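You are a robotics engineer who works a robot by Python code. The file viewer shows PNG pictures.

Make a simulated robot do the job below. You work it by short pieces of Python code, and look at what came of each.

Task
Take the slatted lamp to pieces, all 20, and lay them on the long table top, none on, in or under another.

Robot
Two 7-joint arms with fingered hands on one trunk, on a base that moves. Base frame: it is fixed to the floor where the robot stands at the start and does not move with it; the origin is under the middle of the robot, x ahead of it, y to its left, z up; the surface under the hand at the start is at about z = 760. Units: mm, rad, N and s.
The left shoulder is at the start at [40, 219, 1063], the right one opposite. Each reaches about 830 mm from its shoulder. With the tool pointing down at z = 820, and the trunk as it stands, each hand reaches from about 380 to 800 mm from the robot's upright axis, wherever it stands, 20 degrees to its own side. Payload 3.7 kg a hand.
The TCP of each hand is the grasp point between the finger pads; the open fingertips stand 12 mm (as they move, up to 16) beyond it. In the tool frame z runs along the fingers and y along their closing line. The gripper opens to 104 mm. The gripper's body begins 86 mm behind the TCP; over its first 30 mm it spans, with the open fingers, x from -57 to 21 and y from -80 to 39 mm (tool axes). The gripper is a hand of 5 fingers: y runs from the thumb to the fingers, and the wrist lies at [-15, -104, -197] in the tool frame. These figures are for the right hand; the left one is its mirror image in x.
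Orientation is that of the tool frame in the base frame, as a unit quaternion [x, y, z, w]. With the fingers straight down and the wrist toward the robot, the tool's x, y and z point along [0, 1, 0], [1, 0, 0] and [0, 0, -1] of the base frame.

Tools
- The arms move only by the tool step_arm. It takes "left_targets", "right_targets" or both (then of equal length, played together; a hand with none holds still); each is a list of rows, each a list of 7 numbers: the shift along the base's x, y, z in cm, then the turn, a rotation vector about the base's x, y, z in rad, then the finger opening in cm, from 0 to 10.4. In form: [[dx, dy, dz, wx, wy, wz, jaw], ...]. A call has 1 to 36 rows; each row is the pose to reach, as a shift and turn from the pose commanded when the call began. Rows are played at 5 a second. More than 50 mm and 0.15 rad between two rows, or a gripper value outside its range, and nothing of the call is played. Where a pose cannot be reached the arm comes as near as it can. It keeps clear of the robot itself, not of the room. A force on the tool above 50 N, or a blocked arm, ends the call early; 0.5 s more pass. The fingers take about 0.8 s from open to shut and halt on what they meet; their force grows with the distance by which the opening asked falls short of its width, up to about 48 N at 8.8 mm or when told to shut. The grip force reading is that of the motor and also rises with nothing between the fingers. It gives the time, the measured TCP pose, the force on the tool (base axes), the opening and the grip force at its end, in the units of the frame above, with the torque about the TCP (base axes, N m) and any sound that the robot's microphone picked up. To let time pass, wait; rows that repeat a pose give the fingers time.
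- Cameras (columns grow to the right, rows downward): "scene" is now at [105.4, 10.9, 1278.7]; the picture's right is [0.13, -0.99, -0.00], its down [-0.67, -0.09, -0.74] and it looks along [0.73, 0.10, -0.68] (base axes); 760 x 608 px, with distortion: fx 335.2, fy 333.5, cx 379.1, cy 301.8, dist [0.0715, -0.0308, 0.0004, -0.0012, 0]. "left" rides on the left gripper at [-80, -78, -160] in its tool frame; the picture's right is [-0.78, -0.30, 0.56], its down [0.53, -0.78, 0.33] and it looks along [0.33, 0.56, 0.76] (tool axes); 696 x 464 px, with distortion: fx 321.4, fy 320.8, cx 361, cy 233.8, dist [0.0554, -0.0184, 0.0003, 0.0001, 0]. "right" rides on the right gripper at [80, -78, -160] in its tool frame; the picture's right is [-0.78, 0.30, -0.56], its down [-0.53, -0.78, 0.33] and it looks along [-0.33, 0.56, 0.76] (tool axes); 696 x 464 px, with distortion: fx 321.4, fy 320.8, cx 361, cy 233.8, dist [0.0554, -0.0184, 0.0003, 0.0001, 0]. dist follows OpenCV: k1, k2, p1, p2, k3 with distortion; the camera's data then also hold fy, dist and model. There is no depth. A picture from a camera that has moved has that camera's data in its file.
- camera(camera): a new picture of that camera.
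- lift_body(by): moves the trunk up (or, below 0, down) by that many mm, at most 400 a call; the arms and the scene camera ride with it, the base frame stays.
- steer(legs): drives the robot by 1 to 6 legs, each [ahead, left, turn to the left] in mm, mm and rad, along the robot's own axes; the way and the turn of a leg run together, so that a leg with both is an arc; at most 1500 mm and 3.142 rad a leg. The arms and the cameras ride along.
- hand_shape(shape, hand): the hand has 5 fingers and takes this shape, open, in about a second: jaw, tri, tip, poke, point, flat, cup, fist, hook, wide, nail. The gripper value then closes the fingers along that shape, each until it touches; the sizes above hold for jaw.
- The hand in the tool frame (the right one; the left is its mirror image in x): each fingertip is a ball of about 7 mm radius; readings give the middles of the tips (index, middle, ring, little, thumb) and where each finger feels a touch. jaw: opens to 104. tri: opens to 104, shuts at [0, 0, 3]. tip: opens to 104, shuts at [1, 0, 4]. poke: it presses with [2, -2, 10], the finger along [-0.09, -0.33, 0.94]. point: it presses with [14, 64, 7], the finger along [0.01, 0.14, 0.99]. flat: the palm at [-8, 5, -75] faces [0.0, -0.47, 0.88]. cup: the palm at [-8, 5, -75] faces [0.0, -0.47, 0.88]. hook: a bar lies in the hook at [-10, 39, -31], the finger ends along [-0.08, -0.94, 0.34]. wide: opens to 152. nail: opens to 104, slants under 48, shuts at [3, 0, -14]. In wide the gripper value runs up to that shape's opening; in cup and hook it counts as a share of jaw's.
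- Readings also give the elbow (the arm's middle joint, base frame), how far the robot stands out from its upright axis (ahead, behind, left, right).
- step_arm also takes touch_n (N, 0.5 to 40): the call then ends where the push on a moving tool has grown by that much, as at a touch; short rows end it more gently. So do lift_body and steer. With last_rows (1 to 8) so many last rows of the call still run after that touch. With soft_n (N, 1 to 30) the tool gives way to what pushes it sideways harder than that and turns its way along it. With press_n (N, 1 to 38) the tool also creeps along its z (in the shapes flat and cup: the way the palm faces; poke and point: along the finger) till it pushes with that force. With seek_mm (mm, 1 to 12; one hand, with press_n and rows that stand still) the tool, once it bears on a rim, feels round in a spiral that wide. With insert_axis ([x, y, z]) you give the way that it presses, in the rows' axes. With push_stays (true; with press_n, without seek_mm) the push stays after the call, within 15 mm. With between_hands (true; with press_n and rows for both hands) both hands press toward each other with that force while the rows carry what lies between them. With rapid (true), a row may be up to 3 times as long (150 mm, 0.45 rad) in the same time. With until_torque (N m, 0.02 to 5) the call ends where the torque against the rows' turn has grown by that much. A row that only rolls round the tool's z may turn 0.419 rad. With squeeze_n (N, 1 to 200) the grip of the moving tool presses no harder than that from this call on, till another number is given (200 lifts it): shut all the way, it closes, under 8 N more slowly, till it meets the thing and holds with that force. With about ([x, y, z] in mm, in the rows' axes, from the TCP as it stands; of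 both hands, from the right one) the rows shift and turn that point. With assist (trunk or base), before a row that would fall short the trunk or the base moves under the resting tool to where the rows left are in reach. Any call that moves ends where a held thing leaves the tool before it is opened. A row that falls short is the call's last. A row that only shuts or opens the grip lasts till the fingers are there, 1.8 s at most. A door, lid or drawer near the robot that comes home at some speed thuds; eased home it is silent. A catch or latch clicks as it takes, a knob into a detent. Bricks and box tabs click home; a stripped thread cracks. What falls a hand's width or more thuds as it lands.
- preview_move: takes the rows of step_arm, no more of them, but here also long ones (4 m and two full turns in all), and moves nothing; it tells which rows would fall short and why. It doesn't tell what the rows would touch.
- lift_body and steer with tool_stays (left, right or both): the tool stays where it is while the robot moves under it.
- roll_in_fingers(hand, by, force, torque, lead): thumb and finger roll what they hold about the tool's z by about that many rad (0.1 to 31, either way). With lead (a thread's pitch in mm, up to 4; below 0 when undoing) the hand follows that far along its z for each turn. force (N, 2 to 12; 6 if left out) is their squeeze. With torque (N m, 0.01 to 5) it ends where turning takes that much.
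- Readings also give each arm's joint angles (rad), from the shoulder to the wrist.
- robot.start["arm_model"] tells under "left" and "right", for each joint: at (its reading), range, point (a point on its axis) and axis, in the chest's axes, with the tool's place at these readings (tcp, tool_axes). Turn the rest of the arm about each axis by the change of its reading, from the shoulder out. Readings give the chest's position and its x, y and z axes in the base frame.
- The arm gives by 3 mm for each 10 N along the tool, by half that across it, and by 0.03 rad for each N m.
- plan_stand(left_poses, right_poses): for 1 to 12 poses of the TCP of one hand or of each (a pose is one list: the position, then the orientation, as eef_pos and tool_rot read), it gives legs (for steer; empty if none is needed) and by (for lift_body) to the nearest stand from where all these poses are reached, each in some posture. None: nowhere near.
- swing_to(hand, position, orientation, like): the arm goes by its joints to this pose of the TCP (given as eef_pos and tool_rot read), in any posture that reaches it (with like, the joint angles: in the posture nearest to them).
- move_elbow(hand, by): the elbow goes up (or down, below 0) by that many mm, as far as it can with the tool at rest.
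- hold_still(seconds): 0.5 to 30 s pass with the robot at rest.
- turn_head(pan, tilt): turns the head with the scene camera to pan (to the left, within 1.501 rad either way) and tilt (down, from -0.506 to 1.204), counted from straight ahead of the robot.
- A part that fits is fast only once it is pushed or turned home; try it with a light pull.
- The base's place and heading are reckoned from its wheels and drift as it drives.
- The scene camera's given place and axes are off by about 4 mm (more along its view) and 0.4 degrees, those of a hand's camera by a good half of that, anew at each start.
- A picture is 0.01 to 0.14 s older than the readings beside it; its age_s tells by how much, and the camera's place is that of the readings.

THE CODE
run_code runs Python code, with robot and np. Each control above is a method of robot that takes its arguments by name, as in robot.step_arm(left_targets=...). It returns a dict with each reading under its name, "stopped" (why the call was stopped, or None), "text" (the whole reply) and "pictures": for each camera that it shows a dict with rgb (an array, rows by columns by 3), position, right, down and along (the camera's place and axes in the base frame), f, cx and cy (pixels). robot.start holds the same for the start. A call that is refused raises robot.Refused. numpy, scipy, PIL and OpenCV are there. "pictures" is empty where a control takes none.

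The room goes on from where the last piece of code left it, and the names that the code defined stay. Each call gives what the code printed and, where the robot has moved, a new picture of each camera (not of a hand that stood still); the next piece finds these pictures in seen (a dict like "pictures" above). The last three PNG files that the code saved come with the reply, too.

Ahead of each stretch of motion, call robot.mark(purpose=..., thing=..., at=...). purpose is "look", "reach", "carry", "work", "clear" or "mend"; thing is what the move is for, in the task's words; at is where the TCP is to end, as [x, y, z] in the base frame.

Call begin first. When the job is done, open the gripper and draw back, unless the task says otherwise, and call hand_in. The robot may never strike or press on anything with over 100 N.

Request:
begin()

```text
The code runs in /workdir/runs/start0.
t: 0.0
left_eef_pos: [458.3, 209.0, 1004.9]
left_tool_rot: [0.707, 0.707, -0.001, 0.0]
left_contact_force: [0.2, 0.0, -0.9]
left_wrist_torque: [-0.02, -0.05, 0.02]
left_finger_gap: 103.8
left_finger_force: 0.0
left_shape: jaw
left_fingertips: [[-6.5, 58.2, 2.6], [10.7, 59.3, 4.1], [27.7, 60.2, 0.0], [43.1, 56.7, -18.4], [-0.2, -59.1, 2.4]]
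left_joint angles: [1.412, 0.859, -0.848, 2.086, 1.159, -1.85, 0.983]
left_elbow: [258.7, 451.2, 1041.7]
right_eef_pos: [441.4, -215.6, 1096.3]
right_tool_rot: [0.707, 0.707, -0.001, -0.001]
right_contact_force: [0.2, 0.6, 0.2]
right_wrist_torque: [-0.01, -0.02, -0.01]
right_finger_gap: 103.6
right_finger_force: 0.2
right_shape: jaw
right_fingertips: [[5.7, 58.2, 2.9], [-10.5, 59.5, 4.1], [-27.4, 58.9, 0.3], [-42.5, 57.5, -19.3], [-0.4, -59.5, 1.1]]
right_joint angles: [1.653, 0.799, -0.81, 1.951, -1.831, 2.007, -2.196]
right_elbow: [272.5, -437.7, 1094.5]
trunk travel left (down, up): [-300.0, 171.0]
robot x, y, heading: [2.1, 0.6, 0.004]
stands out: [534.0, 398.0, 526.0, 515.0]
chest position: [2.3, 0.5, 1062.2]
chest axes: [[1.0, 0.0, -0.0016], [0.0, 1.0, 0.0], [0.0016, 0.0, 1.0]]
head pan, tilt: [0.129, 0.744]
at 0 s; pictures: scene, right, left
```

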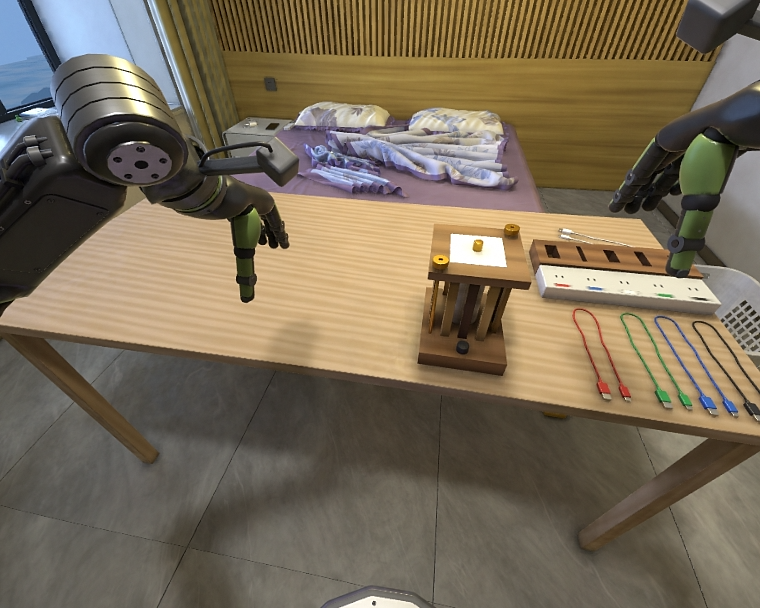

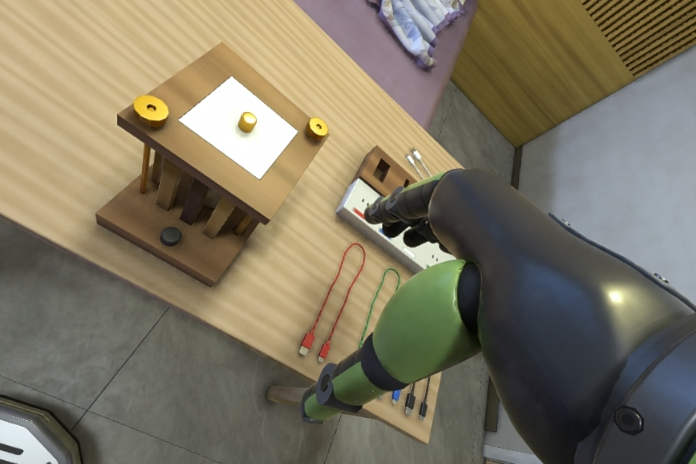

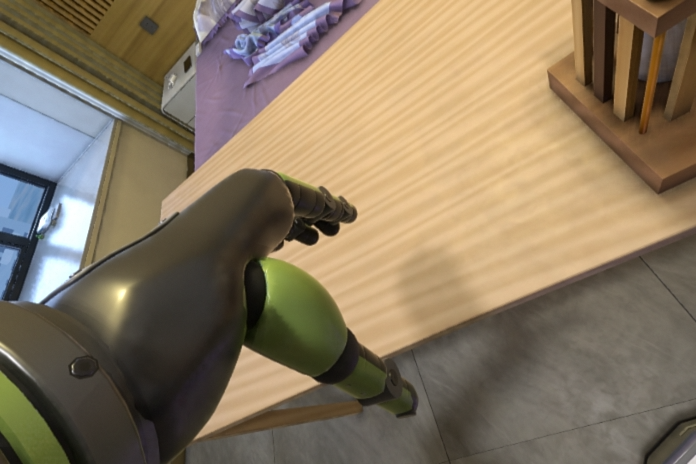

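```python
import numpy as np, cv2
from PIL import Image
print(robot.start.keys())
P=robot.start['pictures']
for k,v in P.items():
    print(k,{a:(b if a!='rgb' else b.shape) for a,b in v.items()})
def crop(pic,box,s,name):
    im=Image.fromarray(pic['rgb']).crop(box)
    im=im.resize((int(im.width*s),int(im.height*s)),Image.LANCZOS); im.save(name)
crop(P['scene'],(400,205,560,385),6,'a.png')
crop(P['right'],(80,30,350,300),4,'b.png')
crop(P['left'],(530,0,696,200),5,'c.png')
print(robot.start['arm_model'])
print([m for m in dir(robot) if not m.startswith('_')])
```

```text
dict_keys(['stopped', 'text', 't', 'left_eef_pos', 'left_tool_rot', 'left_contact_force', 'left_wrist_torque', 'left_finger_gap', 'left_finger_force', 'left_shape', 'left_fingertips', 'left_joint angles', 'left_elbow', 'right_eef_pos', 'right_tool_rot', 'right_contact_force', 'right_wrist_torque', 'right_finger_gap', 'right_finger_force', 'right_shape', 'right_fingertips', 'right_joint angles', 'right_elbow', 'trunk travel left (down, up)', 'robot x, y, heading', 'stands out', 'chest position', 'chest axes', 'head pan, tilt', 'pictures', 'arm_model'])
scene {'position': array([ 105.4,   10.9, 1278.7]), 'right': array([ 1.295e-01, -9.916e-01, -2.000e-04]), 'down': array([-0.6723, -0.0877, -0.7351]), 'along': array([ 0.7289,  0.0953, -0.678 ]), 'f': 335.2, 'cx': 379.1, 'cy': 301.8, 'fy': 333.5, 'dist': array([ 0.0715, -0.0308,  0.0004, -0.0012,  0.    ]), 'model': 'radial', 'age_s': 0.032, 'rgb': (608, 760, 3)}
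right {'position': array([ 363.7, -134.7, 1254.8]), 'right': array([ 0.2955, -0.7769,  0.5559]), 'down': array([-0.7769, -0.534 , -0.3335]), 'along': array([ 0.556 , -0.3333, -0.7614]), 'f': 321.4, 'cx': 361.0, 'cy': 233.8, 'fy': 320.8, 'dist': array([ 0.0554, -0.0184,  0.0003,  0.0001,  0.    ]), 'model': 'radial', 'age_s': 0.019, 'rgb': (464, 696, 3)}
left {'position': array([ 379.3,  127.9, 1165.1]), 'right': array([-0.2959, -0.7764, -0.5564]), 'down': array([-0.7777,  0.5341, -0.3316]), 'along': array([ 0.5545,  0.3347, -0.7619]), 'f': 321.4, 'cx': 361.0, 'cy': 233.8, 'fy': 320.8, 'dist': array([ 0.0554, -0.0184,  0.0003,  0.0001,  0.    ]), 'model': 'radial', 'age_s': 0.026, 'rgb': (464, 696, 3)}
{'left': {'at': [1.41232, 0.85905, -0.84788, 2.08654, 1.1589, -1.84953, 0.98227], 'range': [[-1.15192, 2.96706], [-0.40143, 2.56563], [-2.56563, 2.56563], [0.03491, 2.51327], [-2.86234, 2.86234], [-2.00713, 2.00713], [-3.00197, 3.00197]], 'point': [[38.3, 150.6, 0.7], [38.3, 219.1, 0.7], [99.7, 291.2, -9.0], [256.2, 449.5, -20.4], [298.3, 382.9, 34.2], [350.1, 223.8, 142.0], [383.2, 223.8, 98.1]], 'axis': [[0.0, -1.0, 0.0], [0.1562, 0.0, 0.9877], [-0.6451, -0.7573, 0.102], [0.3777, -0.4321, -0.8189], [-0.2597, 0.7995, -0.5416], [-0.6631, -0.5554, -0.5018], [-0.6034, 0.0, 0.7974]], 'slides': [False, False, False, False, False, False, False], 'tcp': [454.9, 208.7, -55.0], 'tool_axes': [[-0.0002, 1.0, -0.0002], [1.0, 0.0002, 0.002], [0.002, -0.0002, -1.0]]}, 'right': {'at': [1.65318, 0.79936, -0.80983, 1.95145, -1.83015, 2.00643, -2.19615], 'range': [[-1.15192, 2.96706], [-0.40143, 2.56563], [-2.56563, 2.56563], [0.03491, 2.51327], [-2.86234, 2.86234], [-2.00713, 2.00713], [-3.00197, 3.00197]], 'point': [[38.3, -150.7, 0.6], [38.3, -219.2, 0.6], [104.4, -287.4, 6.2], [267.9, -436.5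, 33.8], [300.0, -377.2, 101.9], [333.5, -230.8, 232.6], [366.7, -230.8, 188.8]], 'axis': [[0.0, -1.0, 0.0], [0.0839, 0.0, -0.9965], [0.6947, -0.7169, 0.0585], [-0.5535, -0.4808, 0.6801], [0.1684, 0.735, 0.6568], [-0.6465, 0.5853, -0.4893], [0.6035, 0.0, -0.7974]], 'slides': [False, False, False, False, False, False, False], 'tcp': [438.3, -215.8, 35.6], 'tool_axes': [[-0.0001, 1.0, 0.0], [1.0, 0.0001, 0.0021], [0.0021, 0.0, -1.0]]}}
['Refused', 'start']
at 0 s; pictures: a.png, b.png, c.png
```

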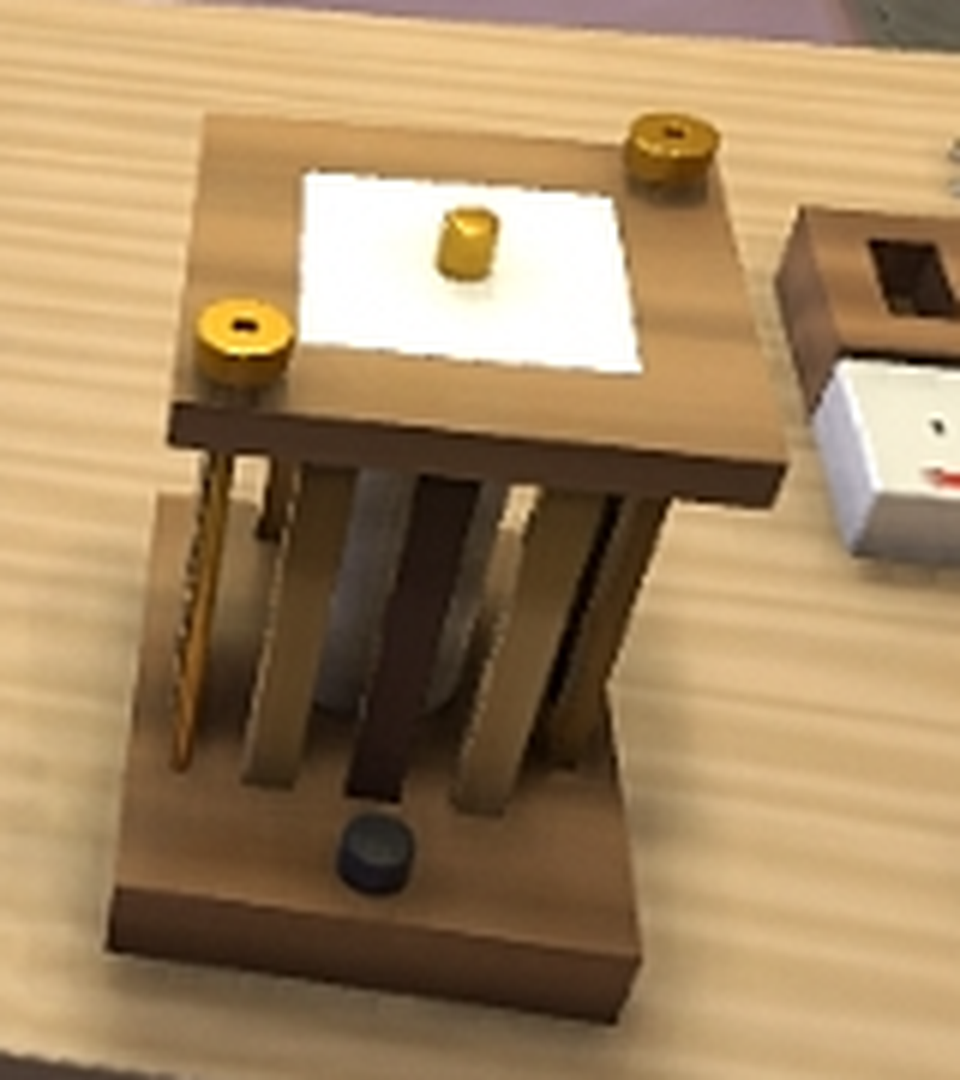

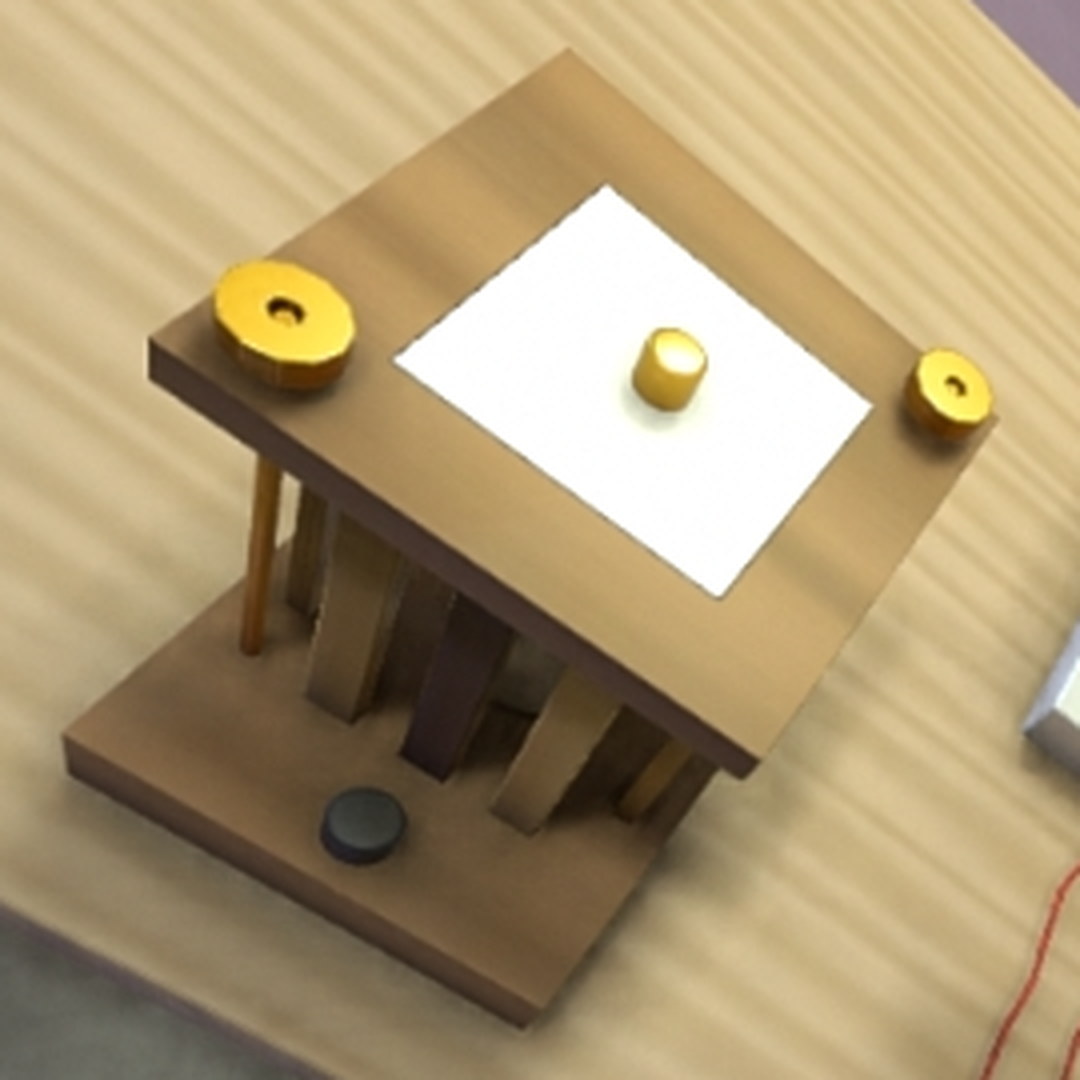

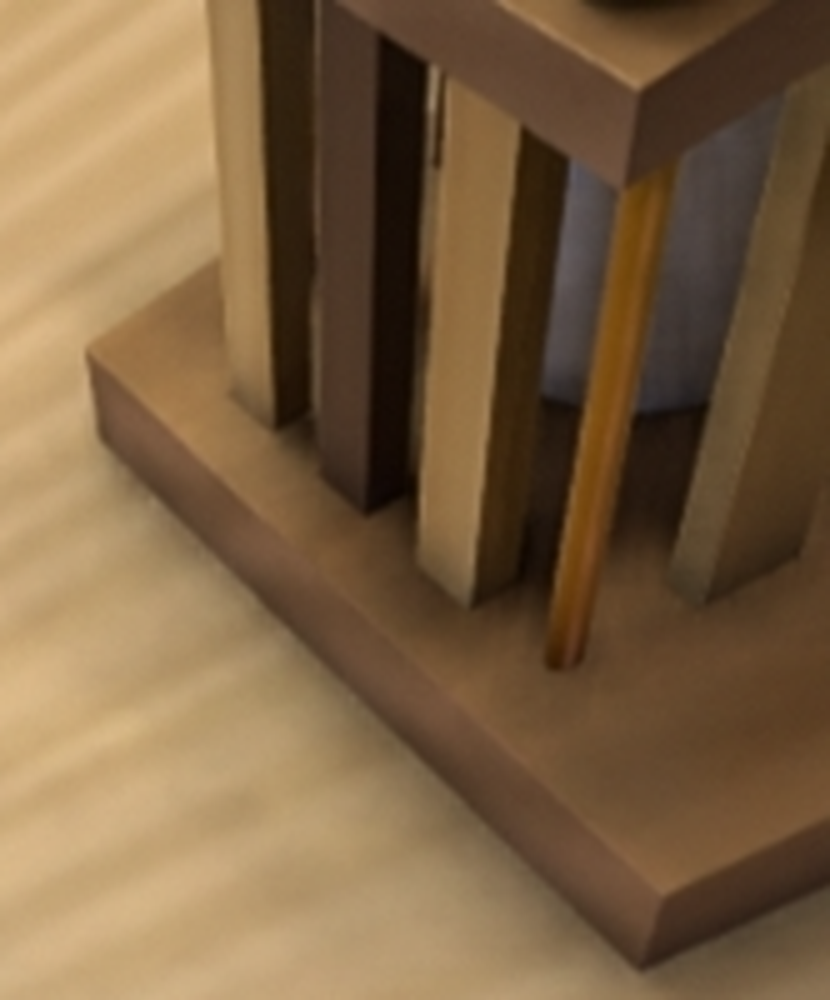

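```python
from scipy.spatial.transform import Rotation as Rot
def ray(pic,u,v):
    K=np.array([[pic['f'],0,pic['cx']],[0,pic['fy'],pic['cy']],[0,0,1.]])
    p=cv2.undistortPointsIter(np.array([[[u,v]]],float),K,np.array(pic['dist'],float),None,None,(3,50,1e-9))[0,0]
    d=p[0]*np.array(pic['right'])+p[1]*np.array(pic['down'])+np.array(pic['along'])
    return np.array(pic['position'],float),d/np.linalg.norm(d)
def onz(pic,u,v,z):
    o,d=ray(pic,u,v); return o+d*(z-o[2])/d[2]
def proj(pic,X):
    X=np.atleast_2d(np.array(X,float))-np.array(pic['position'])
    c=np.stack([X@np.array(pic['right']),X@np.array(pic['down']),X@np.array(pic['along'])],1)
    K=np.array([[pic['f'],0,pic['cx']],[0,pic['fy'],pic['cy']],[0,0,1.]])
    p,_=cv2.projectPoints(c,np.zeros(3),np.zeros(3),K,np.array(pic['dist'],float))
    return p[:,0]
def tri(obs):
    A=np.zeros((3,3));b=np.zeros(3);R=[]
    for pic,u,v in obs:
        o,d=ray(pic,u,v);M=np.eye(3)-np.outer(d,d);A+=M;b+=M@o;R.append((o,M))
    X=np.linalg.solve(A,b)
    return X,[round(float(np.linalg.norm(M@(X-o))),1) for o,M in R]
np.set_printoptions(precision=1,suppress=True,linewidth=160)
def S(x,y): return (P['scene'],400+x/6-.5,205+y/6-.5)
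def R_(x,y): return (P['right'],80+x/4-.5,30+y/4-.5)
def L_(x,y): return (P['left'],530+x/5-.5,y/5-.5)
feat={'top NL':[S(172,402),R_(150,340),L_(640,92)],
'top NL low':[S(168,443),R_(149,377),L_(624,190)],
'top NR':[S(788,464),R_(757,762)],
'top FL':[S(204,114),R_(568,47)],
'base NL':[S(115,885),R_(63,737),L_(664,897)],
'base NL low':[S(107,948),R_(68,775),L_(643,968)],
'base NR':[S(640,957),R_(543,1008)],
'base NR low':[S(617,1022),R_(523,1027)],
'base FL':[S(157,493),L_(88,352)],
'nut1':[S(245,325),R_(285,312)],
'nut2':[S(674,133),R_(955,386)],
'knob':[S(470,222),R_(677,350)],
'lid NL':[S(300,343),R_(394,359)],'lid NR':[S(641,372),R_(720,598)],'lid FR':[S(612,197),R_(873,407)],'lid FL':[S(305,172),R_(606,184)],
'rod foot':[S(181,768),R_(250,652),L_(565,664)],
'button':[S(377,840),R_(364,818)],
}
for k,o in feat.items(): print(k,*tri(o))
for uv in [(0,326),(760,440),(400,381),(150,194),(640,218),(240,193)]:
    print(uv,onz(P['scene'],*uv,760))
```

```text
top NL [539.1 -11.9 954.2] [2.7, 1.6, 1.8]
top NL low [538.9 -11.7 940.1] [2.4, 1.9, 1.3]
top NR [ 531.8 -165.1  952. ] [1.0, 1.0]
top FL [702.  -17.3 947.1] [1.6, 1.6]
base NL [504.8 -10.6 793.4] [2.7, 1.8, 2.4]
base NL low [504.7 -10.5 762.4] [2.9, 1.9, 2.7]
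base NR [ 498.5 -163.7  790.3] [1.5, 1.5]
base NR low [ 498.4 -164.1  758.4] [2.2, 2.2]
base FL [689.3 -19.3 797.4] [2.7, 2.7]
nut1 [557.6 -28.1 965.5] [1.2, 1.2]
nut2 [ 675.6 -156.2  963.6] [0.7, 0.7]
knob [618.3 -91.5 964.2] [1.3, 1.3]
lid NL [573.7 -44.7 950.1] [1.9, 1.9]
lid NR [ 568.7 -135.   951. ] [0.9, 0.9]
lid FR [ 661.1 -140.   949. ] [0.7, 0.7]
lid FL [666.  -48.6 949.1] [1.4, 1.4]
rod foot [555.3 -29.7 794.4] [2.8, 1.9, 2.1]
button [521.6 -86.7 804.5] [1.8, 1.8]
(0, 326) [491.6 838.2 760. ]
(760, 440) [ 427.3 -537.4  760. ]
(400, 381) [457.3  18.8 760. ]
(150, 194) [1096.   915.2  760. ]
(640, 218) [1135.8 -647.1  760. ]
(240, 193) [1151.4  629.6  760. ]
at 0 s; pictures: none, as the robot has not moved
```

```python
from scipy.optimize import least_squares
from scipy.spatial.transform import Slerp
AM=robot.start['arm_model']
st=dict(robot.start)
def fk(hand,q,full=False):
    m=AM[hand]; Rm=np.eye(3); t=np.zeros(3); pts=[]
    for i in range(7):
        p=np.array(m['point'][i]);a=np.array(m['axis'][i]);a=a/np.linalg.norm(a)
        pts.append(Rm@p+t)
        r=Rot.from_rotvec(a*(q[i]-m['at'][i])).as_matrix()
        t=t+Rm@(p-r@p); Rm=Rm@r
    C=np.array(st['chest axes']).T; c=np.array(st['chest position'])
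    pos=C@(Rm@np.array(m['tcp'])+t)+c; Rt=C@Rm@np.array(m['tool_axes']).T
    if full: return pos,Rt,[C@p+c for p in pts]
    return pos,Rt
def ik(hand,pos,Rt,q0=None,w=0.5):
    m=AM[hand]; lo,hi=np.array(m['range']).T
    q0=np.array(st[hand+'_joint angles'] if q0 is None else q0); q0=np.clip(q0,lo+1e-3,hi-1e-3)
    def f(q):
        p,r=fk(hand,q); return np.r_[p-pos,200*Rot.from_matrix(r@Rt.T).as_rotvec(),w*(q-q0)]
    s=least_squares(f,q0,bounds=(lo,hi)); return s.x,np.linalg.norm(s.fun[:6])
R0=np.array([[0,1,0],[1,0,0],[0,0,-1.]]).T
def Rz(a): return Rot.from_euler('z',a,degrees=True).as_matrix()
def Rx(a): return Rot.from_euler('x',a,degrees=True).as_matrix()
def Ry(a): return Rot.from_euler('y',a,degrees=True).as_matrix()
def down(yaw): return Rz(yaw)@R0
def pose(hand): return np.array(st[hand+'_eef_pos'],float),Rot.from_quat(st[hand+'_tool_rot']).as_matrix()
np.set_printoptions(precision=2)
for hand,pos,yaws in [('left',[557,-28,962],[0,-20,-40,-60,-90]),('right',[676,-156,962],[0,20,40]),('left',[676,-156,962],[-20,-40,-60]),('left',[618,-91,962],[0,-30,-60,-90])]:
    for y in yaws:
        q,e=ik(hand,np.array(pos,float),down(y)); print(hand,pos,y,q,round(e,1),fk(hand,q,True)[2][3])
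crop(P['scene'],(500,200,760,450),4,'a.png')
```

```text
left [557, -28, 962] 0 [ 1.51  0.13 -1.16  1.45  0.83 -1.72  1.11] 0.0 [ 357.35  242.35 1050.15]
left [557, -28, 962] -20 [ 1.47  0.2  -1.11  1.48  0.94 -1.55  0.77] 0.0 [ 354.11  266.5  1039.98]
left [557, -28, 962] -40 [ 1.43  0.24 -1.04  1.43  1.1  -1.44  0.36] 0.0 [ 351.49  276.9  1030.06]
left [557, -28, 962] -60 [ 1.4   0.21 -0.94  1.3   1.28 -1.44 -0.09] 0.0 [ 351.84  269.5  1022.19]
left [557, -28, 962] -90 [ 1.43  0.07 -0.81  0.97  1.45 -1.62 -0.76] 0.0 [ 356.65  228.7  1030.62]
right [676, -156, 962] 0 [ 1.52  0.39 -1.1   1.1  -2.21  1.42 -2.54] 0.0 [ 341.31 -321.56 1057.12]
right [676, -156, 962] 20 [ 1.49  0.4  -1.01  1.03 -2.04  1.34 -2.97] 0.0 [ 339.06 -327.36 1050.45]
right [676, -156, 962] 40 [ 1.78  0.55 -1.66  1.2  -1.57  0.96 -3.  ] 43.0 [ 315.02 -368.47 1120.15]
left [676, -156, 962] -20 [ 1.73 -0.4  -1.57  0.27  1.43 -1.02  0.38] 21.0 [ 320.98   77.3  1109.18]
left [676, -156, 962] -40 [ 1.73 -0.4  -1.54  0.16  1.7  -0.98 -0.14] 23.7 [ 321.31   77.31 1107.2 ]
left [676, -156, 962] -60 [ 1.66 -0.4  -0.68  0.13  1.07 -1.08 -0.6 ] 36.5 [ 325.62   85.46 1105.07]
left [618, -91, 962] 0 [ 1.59 -0.15 -1.19  0.91  0.81 -1.51  0.96] 0.0 [ 351.29  153.92 1075.73]
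left [618, -91, 962] -30 [ 1.54 -0.05 -1.09  0.95  1.   -1.34  0.4 ] 0.0 [ 356.59  185.55 1061.04]
left [618, -91, 962] -60 [ 1.53 -0.11 -0.92  0.7   1.24 -1.33 -0.34] 0.0 [ 354.52  169.96 1062.99]
left [618, -91, 962] -90 [ 1.68 -0.29 -0.65  0.13  1.28 -1.46 -1.15] 15.6 [ 337.33  116.49 1111.11]
at 0 s; pictures: a.png
```

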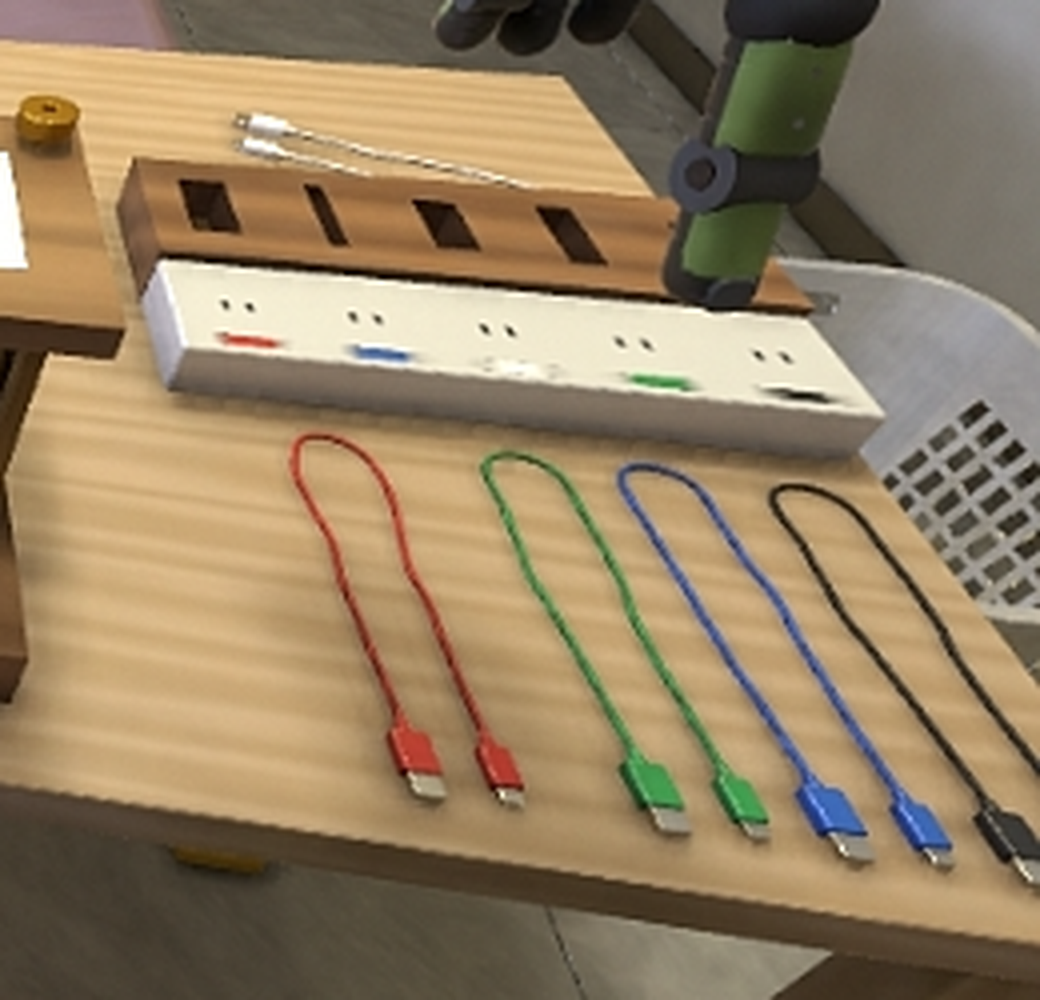

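```python
def tilt(yaw,th):  # th>0: (left hand) little-finger side down, body leans to tool +x
    return Rz(yaw)@Rx(-th)@R0
print(tilt(0,45))
def ikm(hand,pos,Rt,seeds=None):
    m=AM[hand]; lo,hi=np.array(m['range']).T
    q0=np.array(st[hand+'_joint angles'])
    mid=(lo+hi)/2
    def f(q):
        p,r,pts=fk(hand,q,True); return np.r_[p-pos,200*Rot.from_matrix(r@Rt.T).as_rotvec(),0.5*(q-q0),3*((q-mid)/(hi-lo)*2)**5]
    s=least_squares(f,np.clip(q0,lo+.01,hi-.01),bounds=(lo,hi)); return s.x,np.linalg.norm(s.fun[:6]),np.min(np.minimum(s.x-lo,hi-s.x))
tests=[('nut1',[557,-28,962],down(-35)),('nut2',[676,-156,962],down(-35)),('lid',[618,-91,1000],down(-35)),
('F+',[562,-120,935],tilt(-3,45)),('B+',[672,-125,935],tilt(-3,45)),('F-',[562,-120,935],tilt(-3,-45)),('B-',[672,-125,935],tilt(-3,-45)),
('L+',[650,-37,935],tilt(-93,45)),('R+',[650,-147,935],tilt(-93,45)),('L-',[650,-37,935],tilt(-93,-45)),('R-',[650,-147,935],tilt(-93,-45)),
('L90+',[585,-37,935],tilt(87,45)),('R90+',[585,-147,935],tilt(87,45))]
c0=np.array(robot.start['chest position'])
for sh in [(100,0,0),(150,0,0),(150,-80,0),(150,0,60)]:
    st['chest position']=c0+np.array(sh)
    print('shift',sh)
    for n,p,Rt in tests:
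        q,e,mg=ikm('left',np.array(p,float),Rt); print('  ',n,q,round(e,1),round(mg,2))
st['chest position']=c0
print(onz(P['scene'],375,587,250),onz(P['scene'],375,587,350))
```

```text
[[ 0.    1.    0.  ]
 [ 0.71  0.   -0.71]
 [-0.71  0.   -0.71]]
shift (100, 0, 0)
   nut1 [ 1.72  0.42 -1.42  1.87  1.27 -1.31  0.9 ] 0.0 0.64
   nut2 [ 1.71 -0.11 -1.44  0.97  1.31 -1.17  0.53] 0.0 0.29
   lid [ 1.77  0.16 -1.4   1.44  1.32 -1.3   0.71] 0.0 0.56
   F+ [ 1.14  0.31 -1.09  1.96  0.7  -1.23  1.67] 0.0 0.55
   B+ [ 1.21  0.21 -1.06  1.5   0.86 -1.02  1.37] 0.0 0.61
   F- [ 1.73 -0.4  -1.64  1.17  0.94 -2.01  1.04] 20.5 0.0
   B- [ 1.64 -0.4  -1.57  0.86  0.7  -1.75  0.77] 40.5 0.0
   L+ [ 1.56 -0.16 -1.06  0.14  1.96 -1.85 -0.84] 52.3 0.1
   R+ [ 1.56 -0.31 -1.    0.13  1.92 -1.65 -0.74] 73.9 0.09
   L- [ 1.36  0.45 -1.23  1.79  1.01 -0.97 -0.53] 0.0 0.72
   R- [ 1.47  0.14 -1.38  1.55  0.92 -0.92 -0.36] 0.0 0.54
   L90+ [ 0.57 -0.4  -0.82  1.74 -1.02 -2.01  1.96] 37.6 0.0
   R90+ [ 0.81 -0.4  -1.04  1.48 -0.6  -2.01  2.35] 73.2 0.0
shift (150, 0, 0)
   nut1 [ 1.78  0.44 -1.46  2.05  1.28 -1.33  1.07] 0.0 0.46
   nut2 [ 1.71 -0.03 -1.44  1.25  1.25 -1.23  0.73] 0.0 0.37
   lid [ 1.82  0.21 -1.43  1.65  1.34 -1.32  0.89] 0.0 0.61
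   F+ [ 1.15  0.33 -1.16  2.13  0.65 -1.32  1.83] 0.0 0.38
   B+ [ 1.16  0.26 -1.06  1.72  0.77 -1.12  1.51] 0.0 0.66
   F- [ 1.85 -0.4  -1.71  1.33  1.18 -2.01  1.24] 22.6 0.0
   B- [ 1.65 -0.4  -1.57  0.99  0.75 -1.9   0.87] 30.1 0.0
   L+ [ 1.55 -0.18 -1.16  0.14  2.08 -1.93 -0.81] 17.5 0.07
   R+ [ 1.55 -0.34 -1.07  0.14  2.01 -1.73 -0.71] 42.1 0.06
   L- [ 1.37  0.49 -1.27  1.99  0.93 -1.02 -0.35] 0.0 0.53
   R- [ 1.48  0.17 -1.4   1.75  0.83 -1.01 -0.19] 0.0 0.57
   L90+ [ 0.41 -0.4  -0.92  1.91 -1.17 -2.01  1.9 ] 46.7 0.0
   R90+ [ 0.58 -0.4  -1.09  1.69 -0.87 -2.01  2.23] 85.8 0.0
shift (150, -80, 0)
   nut1 [ 1.73  0.71 -1.39  2.17  1.33 -1.32  0.91] 0.0 0.34
   nut2 [ 1.66  0.21 -1.38  1.49  1.24 -1.28  0.7 ] 0.0 0.61
   lid [ 1.79  0.45 -1.4   1.82  1.38 -1.32  0.81] 0.0 0.68
   F+ [ 1.07  0.58 -1.02  2.27  0.78 -1.26  1.71] 0.0 0.24
   B+ [ 1.08  0.46 -0.94  1.85  0.89 -1.12  1.38] 0.0 0.67
   F- [ 2.13 -0.32 -1.96  1.55  1.51 -1.8   1.38] 0.1 0.08
   B- [ 1.88 -0.31 -1.91  1.13  1.18 -1.79  1.01] 0.1 0.09
   L+ [ 1.59 -0.03 -1.67  0.21  2.56 -2.01 -0.9 ] 6.9 0.0
   R+ [ 1.55 -0.23 -1.12  0.14  2.04 -1.88 -0.78] 23.2 0.11
   L- [ 1.28  0.73 -1.14  2.08  1.07 -0.99 -0.54] 0.0 0.43
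   R- [ 1.4   0.4  -1.31  1.93  0.89 -1.03 -0.3 ] 0.0 0.58
   L90+ [ 0.37 -0.4  -0.77  2.06 -1.26 -2.01  1.67] 20.5 0.0
   R90+ [ 0.44 -0.4  -0.97  1.85 -1.12 -2.01  1.98] 57.1 0.0
shift (150, 0, 60)
   nut1 [ 1.61  0.44 -1.49  2.09  1.09 -1.32  1.1 ] 0.0 0.42
   nut2 [ 1.57 -0.02 -1.45  1.3   1.1  -1.2   0.76] 0.0 0.38
   lid [ 1.67  0.22 -1.44  1.71  1.18 -1.3   0.93] 0.0 0.62
   F+ [ 0.91  0.32 -1.13  2.11  0.48 -1.27  1.71] 0.0 0.4
   B+ [ 1.01  0.25 -1.05  1.7   0.66 -1.05  1.45] 0.0 0.65
   F- [ 1.67 -0.4  -1.74  1.34  1.03 -2.01  1.27] 24.2 0.0
   B- [ 1.49 -0.4  -1.57  0.99  0.59 -1.88  0.89] 30.1 0.0
   L+ [ 1.46 -0.18 -1.15  0.14  2.01 -1.87 -0.89] 19.1 0.11
   R+ [ 1.46 -0.34 -1.09  0.14  1.96 -1.67 -0.79] 43.4 0.06
   L- [ 1.26  0.51 -1.34  1.98  0.78 -0.93 -0.33] 0.0 0.53
   R- [ 1.35  0.17 -1.45  1.74  0.69 -0.96 -0.17] 0.0 0.57
   L90+ [ 0.34 -0.4  -0.92  1.81 -1.16 -2.01  2.02] 24.6 0.0
   R90+ [ 0.52 -0.4  -1.12  1.59 -0.84 -2.01  2.35] 66.5 0.0
[243.27  37.96 250.  ] [229.86  35.33 350.  ]
at 0 s; pictures: none, as the robot has not moved
```

```python
def upd(r,show=True):
    global st
    for k,v in r.items():
        if k not in('pictures',): st[k]=v
    if show: rep(r)
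    return r
def rep(r,hands=('left','right')):
    print('t',r.get('t'),'stopped:',r.get('stopped'))
    for h in hands:
        if h+'_eef_pos' in r: print(' ',h,r[h+'_eef_pos'],'F',r[h+'_contact_force'],'T',r[h+'_wrist_torque'],'gap',r[h+'_finger_gap'],'gf',r[h+'_finger_force'],'q',r[h+'_joint angles'])
robot.mark(purpose='reach',thing='slatted lamp',at=[598,209,1005])
r=upd(robot.steer(legs=[[140,0,0]]),False); print(r['text'])
robot.mark(purpose='reach',thing='lamp nuts',at=[557,-28,962])
r=upd(robot.hand_shape(shape='tip',hand='left'),False)
r=upd(robot.hand_shape(shape='tip',hand='right'),False); print(r['text'])
```

```text
t: 2.0
left_eef_pos: [598.0, 210.2, 1005.9]
left_tool_rot: [0.706, 0.708, 0.0, 0.0]
left_contact_force: [0.5, 0.0, 0.1]
left_wrist_torque: [0.0, -0.02, 0.02]
left_finger_gap: 103.7
left_finger_force: 0.2
left_shape: jaw
left_fingertips: [[-6.5, 58.2, 2.6], [10.7, 59.3, 4.1], [27.7, 60.2, 0.0], [43.1, 56.7, -18.4], [-0.2, -59.1, 2.4]]
left_joint angles: [1.412, 0.859, -0.848, 2.086, 1.159, -1.85, 0.983]
left_elbow: [399.0, 449.6, 1041.0]
right_eef_pos: [583.5, -213.3, 1096.9]
right_tool_rot: [0.706, 0.708, 0.0, 0.0]
right_contact_force: [-0.8, -0.3, 0.3]
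right_wrist_torque: [0.0, -0.02, 0.03]
right_finger_gap: 103.8
right_finger_force: 0.0
right_shape: jaw
right_fingertips: [[5.7, 58.2, 2.9], [-10.5, 59.5, 4.1], [-27.4, 58.9, 0.3], [-42.5, 57.5, -19.3], [-0.4, -59.5, 1.1]]
right_joint angles: [1.653, 0.799, -0.81, 1.951, -1.829, 2.007, -2.196]
right_elbow: [410.1, -437.9, 1098.2]
trunk travel left (down, up): [-300.0, 171.0]
robot x, y, heading: [142.1, 2.0, 0.006]
stands out: [534.0, 398.0, 526.0, 515.0]
chest position: [142.6, -0.3, 1060.8]
chest axes: [[1.0, 0.0033, -0.0017], [-0.0033, 1.0, 0.0], [0.0017, 0.0, 1.0]]
head pan, tilt: [0.129, 0.744]
t: 3.8
left_eef_pos: [598.0, 210.2, 1006.0]
left_tool_rot: [0.706, 0.708, 0.0, 0.0]
left_contact_force: [0.3, -0.2, -0.1]
left_wrist_torque: [0.03, 0.0, 0.0]
left_finger_gap: 104.0
left_finger_force: 0.1
left_shape: tip
left_fingertips: [[-0.6, 57.9, 2.4], [10.0, -4.0, -46.8], [25.1, -7.5, -55.1], [36.6, -8.0, -60.3], [0.3, -60.5, 2.2]]
left_joint angles: [1.412, 0.859, -0.848, 2.086, 1.159, -1.85, 0.983]
left_elbow: [399.0, 449.6, 1041.0]
right_eef_pos: [583.4, -213.5, 1097.0]
right_tool_rot: [0.706, 0.708, 0.0, 0.0]
right_contact_force: [0.5, -0.3, 0.1]
right_wrist_torque: [-0.01, 0.03, 0.02]
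right_finger_gap: 103.5
right_finger_force: 0.0
right_shape: tip
right_fingertips: [[1.1, 57.9, 2.4], [-9.1, -3.0, -44.2], [-25.4, -6.7, -52.3], [-37.3, -9.3, -56.9], [-0.4, -59.5, 1.1]]
right_joint angles: [1.653, 0.799, -0.81, 1.95, -1.831, 2.007, -2.197]
right_elbow: [410.1, -437.9, 1098.2]
trunk travel left (down, up): [-300.0, 171.0]
robot x, y, heading: [142.0, 2.0, 0.006]
stands out: [526.0, 398.0, 526.0, 515.0]
chest position: [142.4, -0.3, 1060.8]
chest axes: [[1.0, 0.0033, -0.0015], [-0.0033, 1.0, 0.0], [0.0015, 0.0, 1.0]]
head pan, tilt: [0.129, 0.744]
at 4 s; pictures: scene, right, left
```

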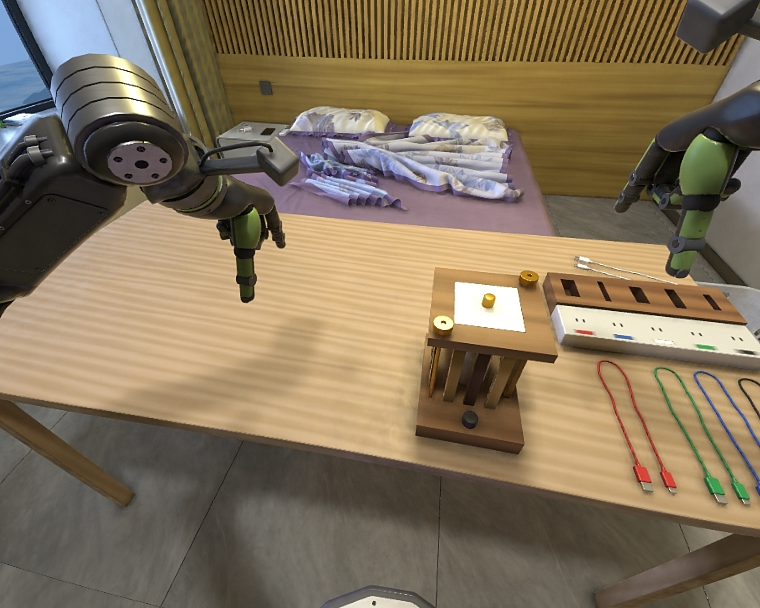

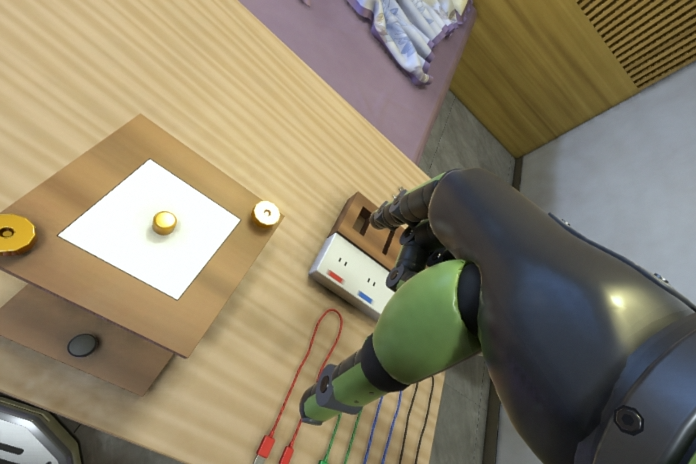

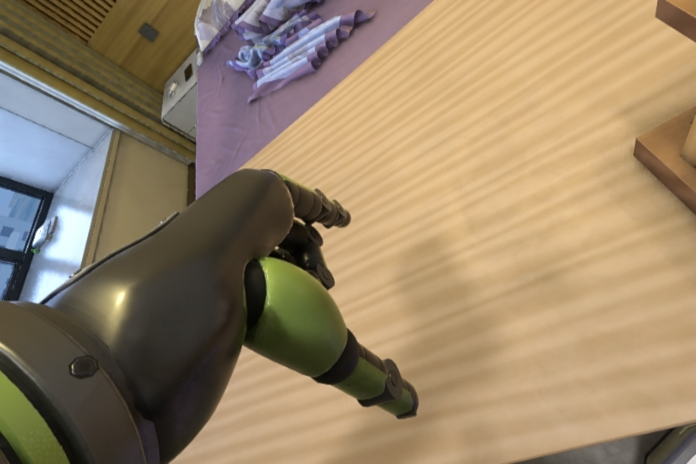

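```python
P1=dict(seen)
jaw={'left':10.4,'right':10.4}
def path(hand,wps,v=45.,w=0.135,rnd=25.,nmin=2,start=None,j0=None,ease=True):
    """wps: list of (pos,R or None,jaw cm or None); returns rows along a corner-rounded, eased path"""
    p0,Rs=pose(hand) if start is None else start
    ps=[p0];Rl=[Rs];js=[jaw[hand] if j0 is None else j0]
    for p,r,j in wps:
        ps.append(ps[-1] if p is None else np.array(p,float));Rl.append(Rl[-1] if r is None else r);js.append(js[-1] if j is None else j)
    ps=np.array(ps);RR=Rot.from_matrix(np.array(Rl))
    seg=[max(np.linalg.norm(ps[i+1]-ps[i])/v,(RR[i+1]*RR[i].inv()).magnitude()/w,1e-3) for i in range(len(ps)-1)]
    T=np.r_[0,np.cumsum(seg)];sl=Slerp(T,RR)
    def at(t):
        p=np.array([np.interp(t,T,ps[:,k]) for k in range(3)])
        for i in range(1,len(T)-1):
            d=min(rnd/v,seg[i-1]/2,seg[i]/2)
            if d>0 and abs(t-T[i])<d:
                a=ps[i]-(ps[i]-ps[i-1])*d/seg[i-1];b=ps[i]+(ps[i+1]-ps[i])*d/seg[i];s=(t-T[i]+d)/(2*d)
                p=(1-s)**2*a+2*s*(1-s)*ps[i]+s*s*b
        return p,sl(min(max(t,0),T[-1])),np.interp(t,T,js)
    n=max(nmin,int(np.ceil(T[-1]))+(2 if ease else 0))
    wt=np.ones(n)
    if ease and n>=4: wt[0]=.33;wt[1]=.67;wt[-1]=.33;wt[-2]=.67
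    ts=np.cumsum(wt)/wt.sum()*T[-1]
    rows=[]
    for t in ts:
        p,r,j=at(t); rows.append([*((p-p0)/10),*(r*RR[0].inv()).as_rotvec(),float(np.clip(j,0,10.4))])
    return [[float(x) for x in r] for r in rows]
def play(left=None,right=None,show=True,**kw):
    n=max(len(left or []),len(right or []));a={}
    for h,rows in(('left',left),('right',right)):
        if rows: a[h+'_targets']=rows+[rows[-1]]*(n-len(rows)); jaw[h]=rows[-1][6]
    r=robot.step_arm(**a,**kw); upd(r,False)
    if show:
        rep(r,[h for h,x in(('left',left),('right',right)) if x])
        extra=[l for l in r['text'].split('\n') if not l.startswith(('left_','right_','t:','trunk','robot x','stands','chest','head'))]
        if extra: print('  |',extra)
    return r
def prev(hand,rows):
    r=robot.preview_move(**{hand+'_targets':rows}); print('preview:',r['text'][:500])
o=[(P1['scene'],528.5,275.5),(P1['right'],266,213),feat['nut2'][0],feat['nut2'][1]]
print(tri(o),tri(o[1::2]),tri(o[:2]))
rows=path('right',[([676,-156,1005],down(0),4.8)])
prev('right',rows)
robot.mark(purpose='reach',thing='far nut of the lamp',at=[676,-156,1005])
r=play(right=rows)
print(r['right_fingertips'])
```

```text
(array([ 671.54, -155.8 ,  965.62]), [1.4, 0.3, 0.3, 1.7]) (array([ 668.2 , -155.19,  971.01]), [0.0, 0.0]) (array([ 671.59, -156.18,  964.44]), [0.6, 0.6])
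preview: every row is in reach
right fingertips at the last pose, as now bent (base frame): [[733.0, -156.0, 1002.0], [672.0, -166.0, 1050.0], [668.0, -182.0, 1057.0], [666.0, -194.0, 1062.0], [616.0, -157.0, 1003.0]]
t 6.1 stopped: None
  right [673.2, -156.9, 1005.9] F [-0.7, -0.5, 0.9] T [0.01, -0.01, -0.01] gap 46.8 gf 0.0 q [1.592, 0.684, -1.129, 1.787, -2.03, 1.681, -2.171]
  | ["right joints allow a turn about the tool's z of: [2.094, -0.698]"]
[[0.2, 30.5, 3.3], [-8.4, -4.5, -46.7], [-24.5, -7.0, -55.5], [-36.2, -7.9, -61.2], [0.0, -31.9, 2.9]]
at 6 s; pictures: scene, right
```

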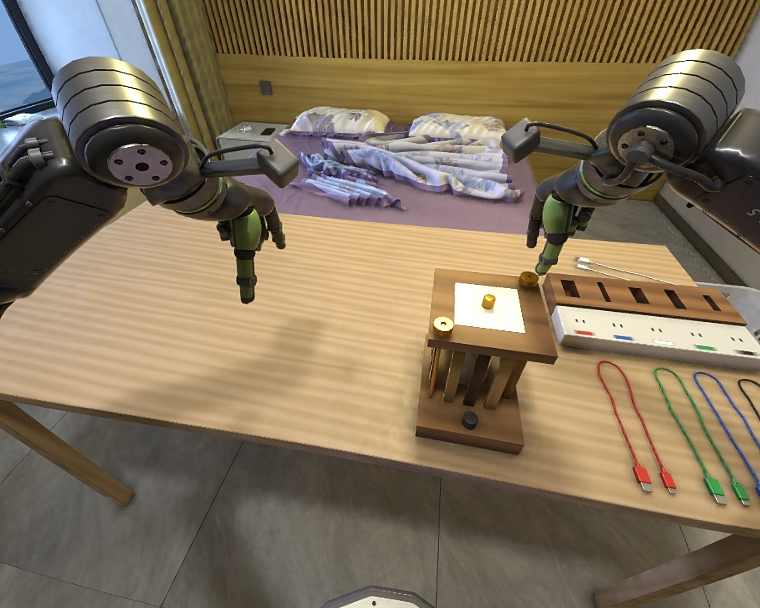

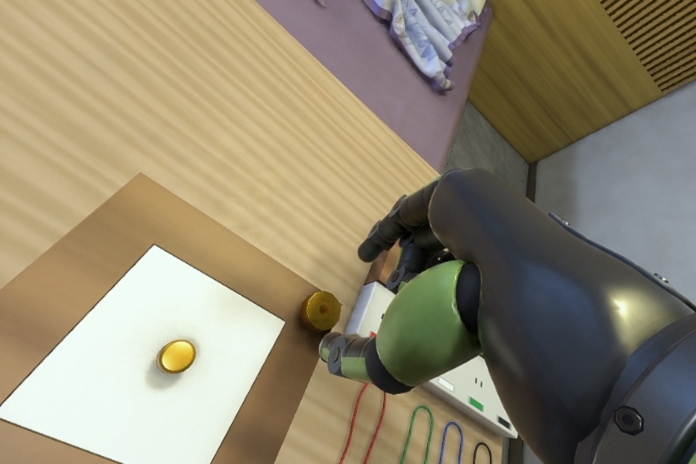

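```python
P2=dict(seen)
def tips(hand):
    p,Rt=pose(hand); return np.array(st[hand+'_fingertips'])@Rt.T+p
def view(pic,box,s,name,pts=None,lines=None,grid=True,gam=1.0):
    x0,y0,x1,y1=box
    a=pic['rgb'][y0:y1,x0:x1]
    if gam!=1: a=(255*(a/255.)**gam).astype(np.uint8)
    im=cv2.resize(a,None,fx=s,fy=s,interpolation=cv2.INTER_CUBIC)
    f=lambda u,v:(int(round((u-x0+.5)*s)),int(round((v-y0+.5)*s)))
    if grid:
        stp=10 if s>=6 else 20 if s>=3 else 50
        for u in range((x0//stp+1)*stp,x1,stp):
            cv2.line(im,(f(u,0)[0],0),(f(u,0)[0],8),(0,0,255),1);cv2.putText(im,str(u),(f(u,0)[0]-12,20),0,.4,(0,0,255),1)
        for v in range((y0//stp+1)*stp,y1,stp):
            cv2.line(im,(0,f(0,v)[1]),(8,f(0,v)[1]),(0,0,255),1);cv2.putText(im,str(v),(10,f(0,v)[1]+4),0,.4,(0,0,255),1)
    if pts is not None:
        for u,v in proj(pic,pts): cv2.circle(im,f(u,v),3,(255,0,0),-1)
    for L in lines or []:
        uv=proj(pic,L)
        for a_,b_ in zip(uv[:-1],uv[1:]): cv2.line(im,f(*a_),f(*b_),(0,255,0),1,cv2.LINE_AA)
    Image.fromarray(im).save(name)
def circ(c,r,n=32): return [[c[0]+r*np.cos(t),c[1]+r*np.sin(t),c[2]] for t in np.linspace(0,2*np.pi,n+1)]
view(P2['right'],(260,220,400,380),7,'a.png',pts=tips('right')[[0,4]],gam=.7)
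view(P1['right'],(130,140,300,250),6,'b.png')
print(st['right_tool_rot'],st['chest position'],st['robot x, y, heading'])
```

```text
[0.706, 0.708, 0.0, 0.0] [141.3, -0.3, 1064.7] [142.0, 2.0, 0.006]
at 6 s; pictures: a.png, b.png
```

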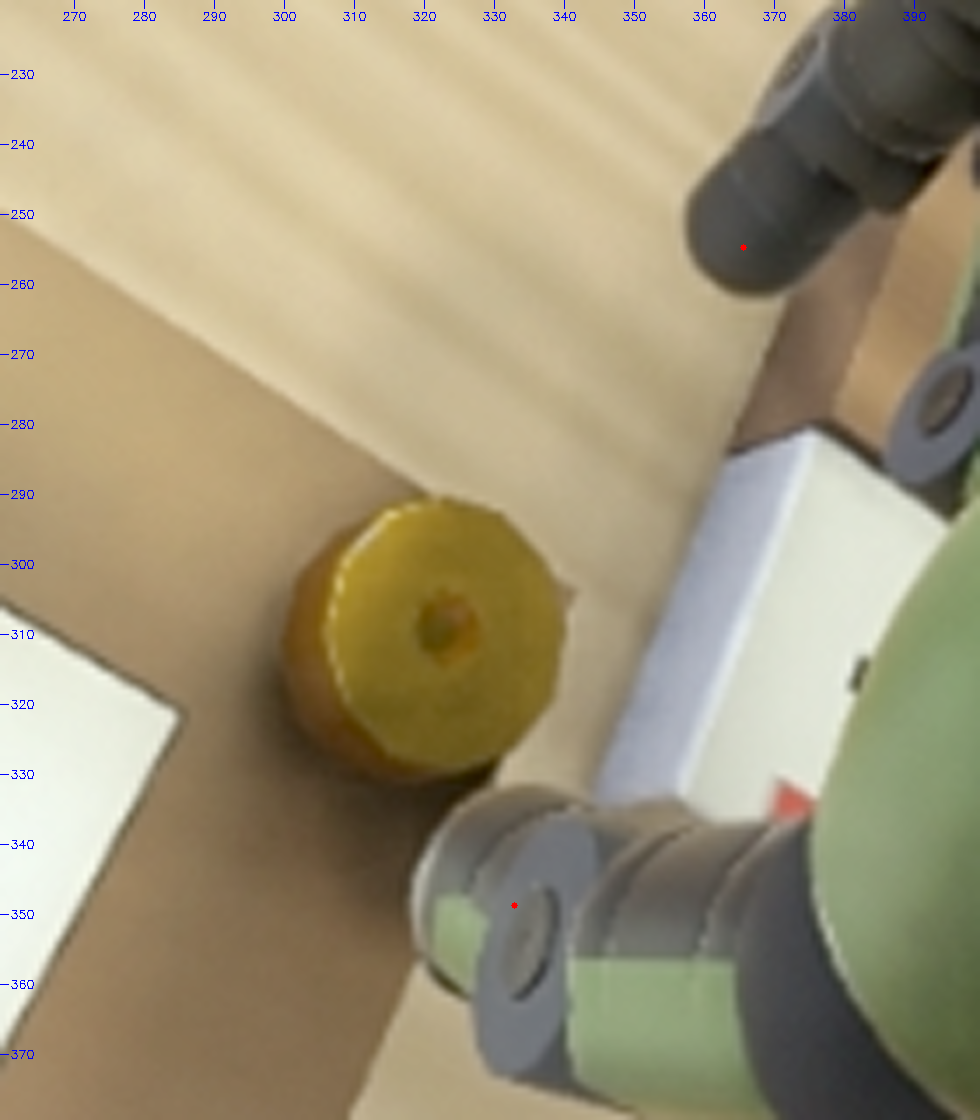

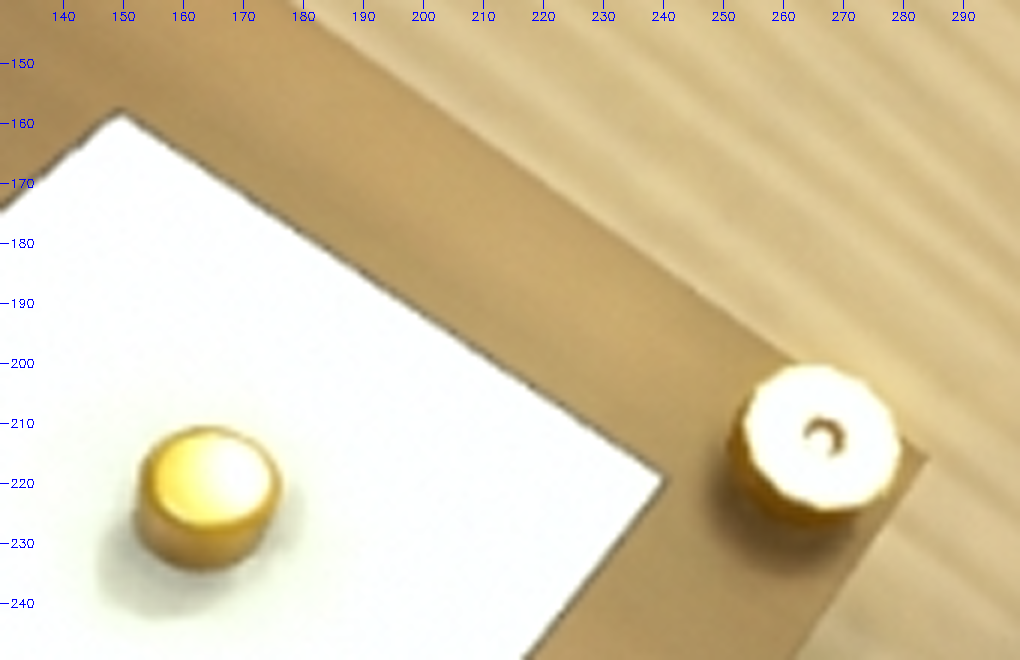

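```python
for name,o in {
'nut2':[(P2['right'],323,309.3),(P1['right'],266.6,212.3),(P1['scene'],528.5,275.5)],
'lidFR':[(P2['right'],285.3,321.7),(P1['right'],240.3,219.5),feat['lid FR'][0]],
'topFR':[(P2['right'],342,304),(P1['right'],284.5,215.5)],
'knob':[(P2['right'],178.5,355.5),(P1['right'],165.3,219),feat['knob'][0]]}.items():
    print(name,tri(o),tri(o[:2]))
print(onz(P2['right'],323,309.3,965),onz(P2['right'],322,290,965),onz(P2['right'],324,329.5,965),onz(P2['right'],306,310,965),onz(P2['right'],340.3,309,965))
```

```text
nut2 (array([ 671.82, -156.88,  965.05]), [1.4, 1.4, 0.9]) (array([ 668.91, -155.35,  972.09]), [0.3, 0.3])
lidFR (array([ 656.9 , -140.22,  951.74]), [1.6, 0.9, 1.0]) (array([ 654.39, -139.53,  958.65]), [0.3, 0.3])
topFR (array([ 684.63, -173.26,  958.94]), [0.1, 0.1]) (array([ 684.63, -173.26,  958.94]), [0.1, 0.1])
knob (array([614.46, -92.46, 966.21]), [1.8, 1.4, 0.9]) (array([612.72, -93.01, 974.62]), [0.5, 0.5])
[ 671.85 -158.42  965.  ] [ 683.58 -152.24  965.  ] [ 660.09 -164.59  965.  ] [ 665.74 -147.34  965.  ] [ 678.25 -170.61  965.  ]
at 6 s; pictures: none, as the robot has not moved
```

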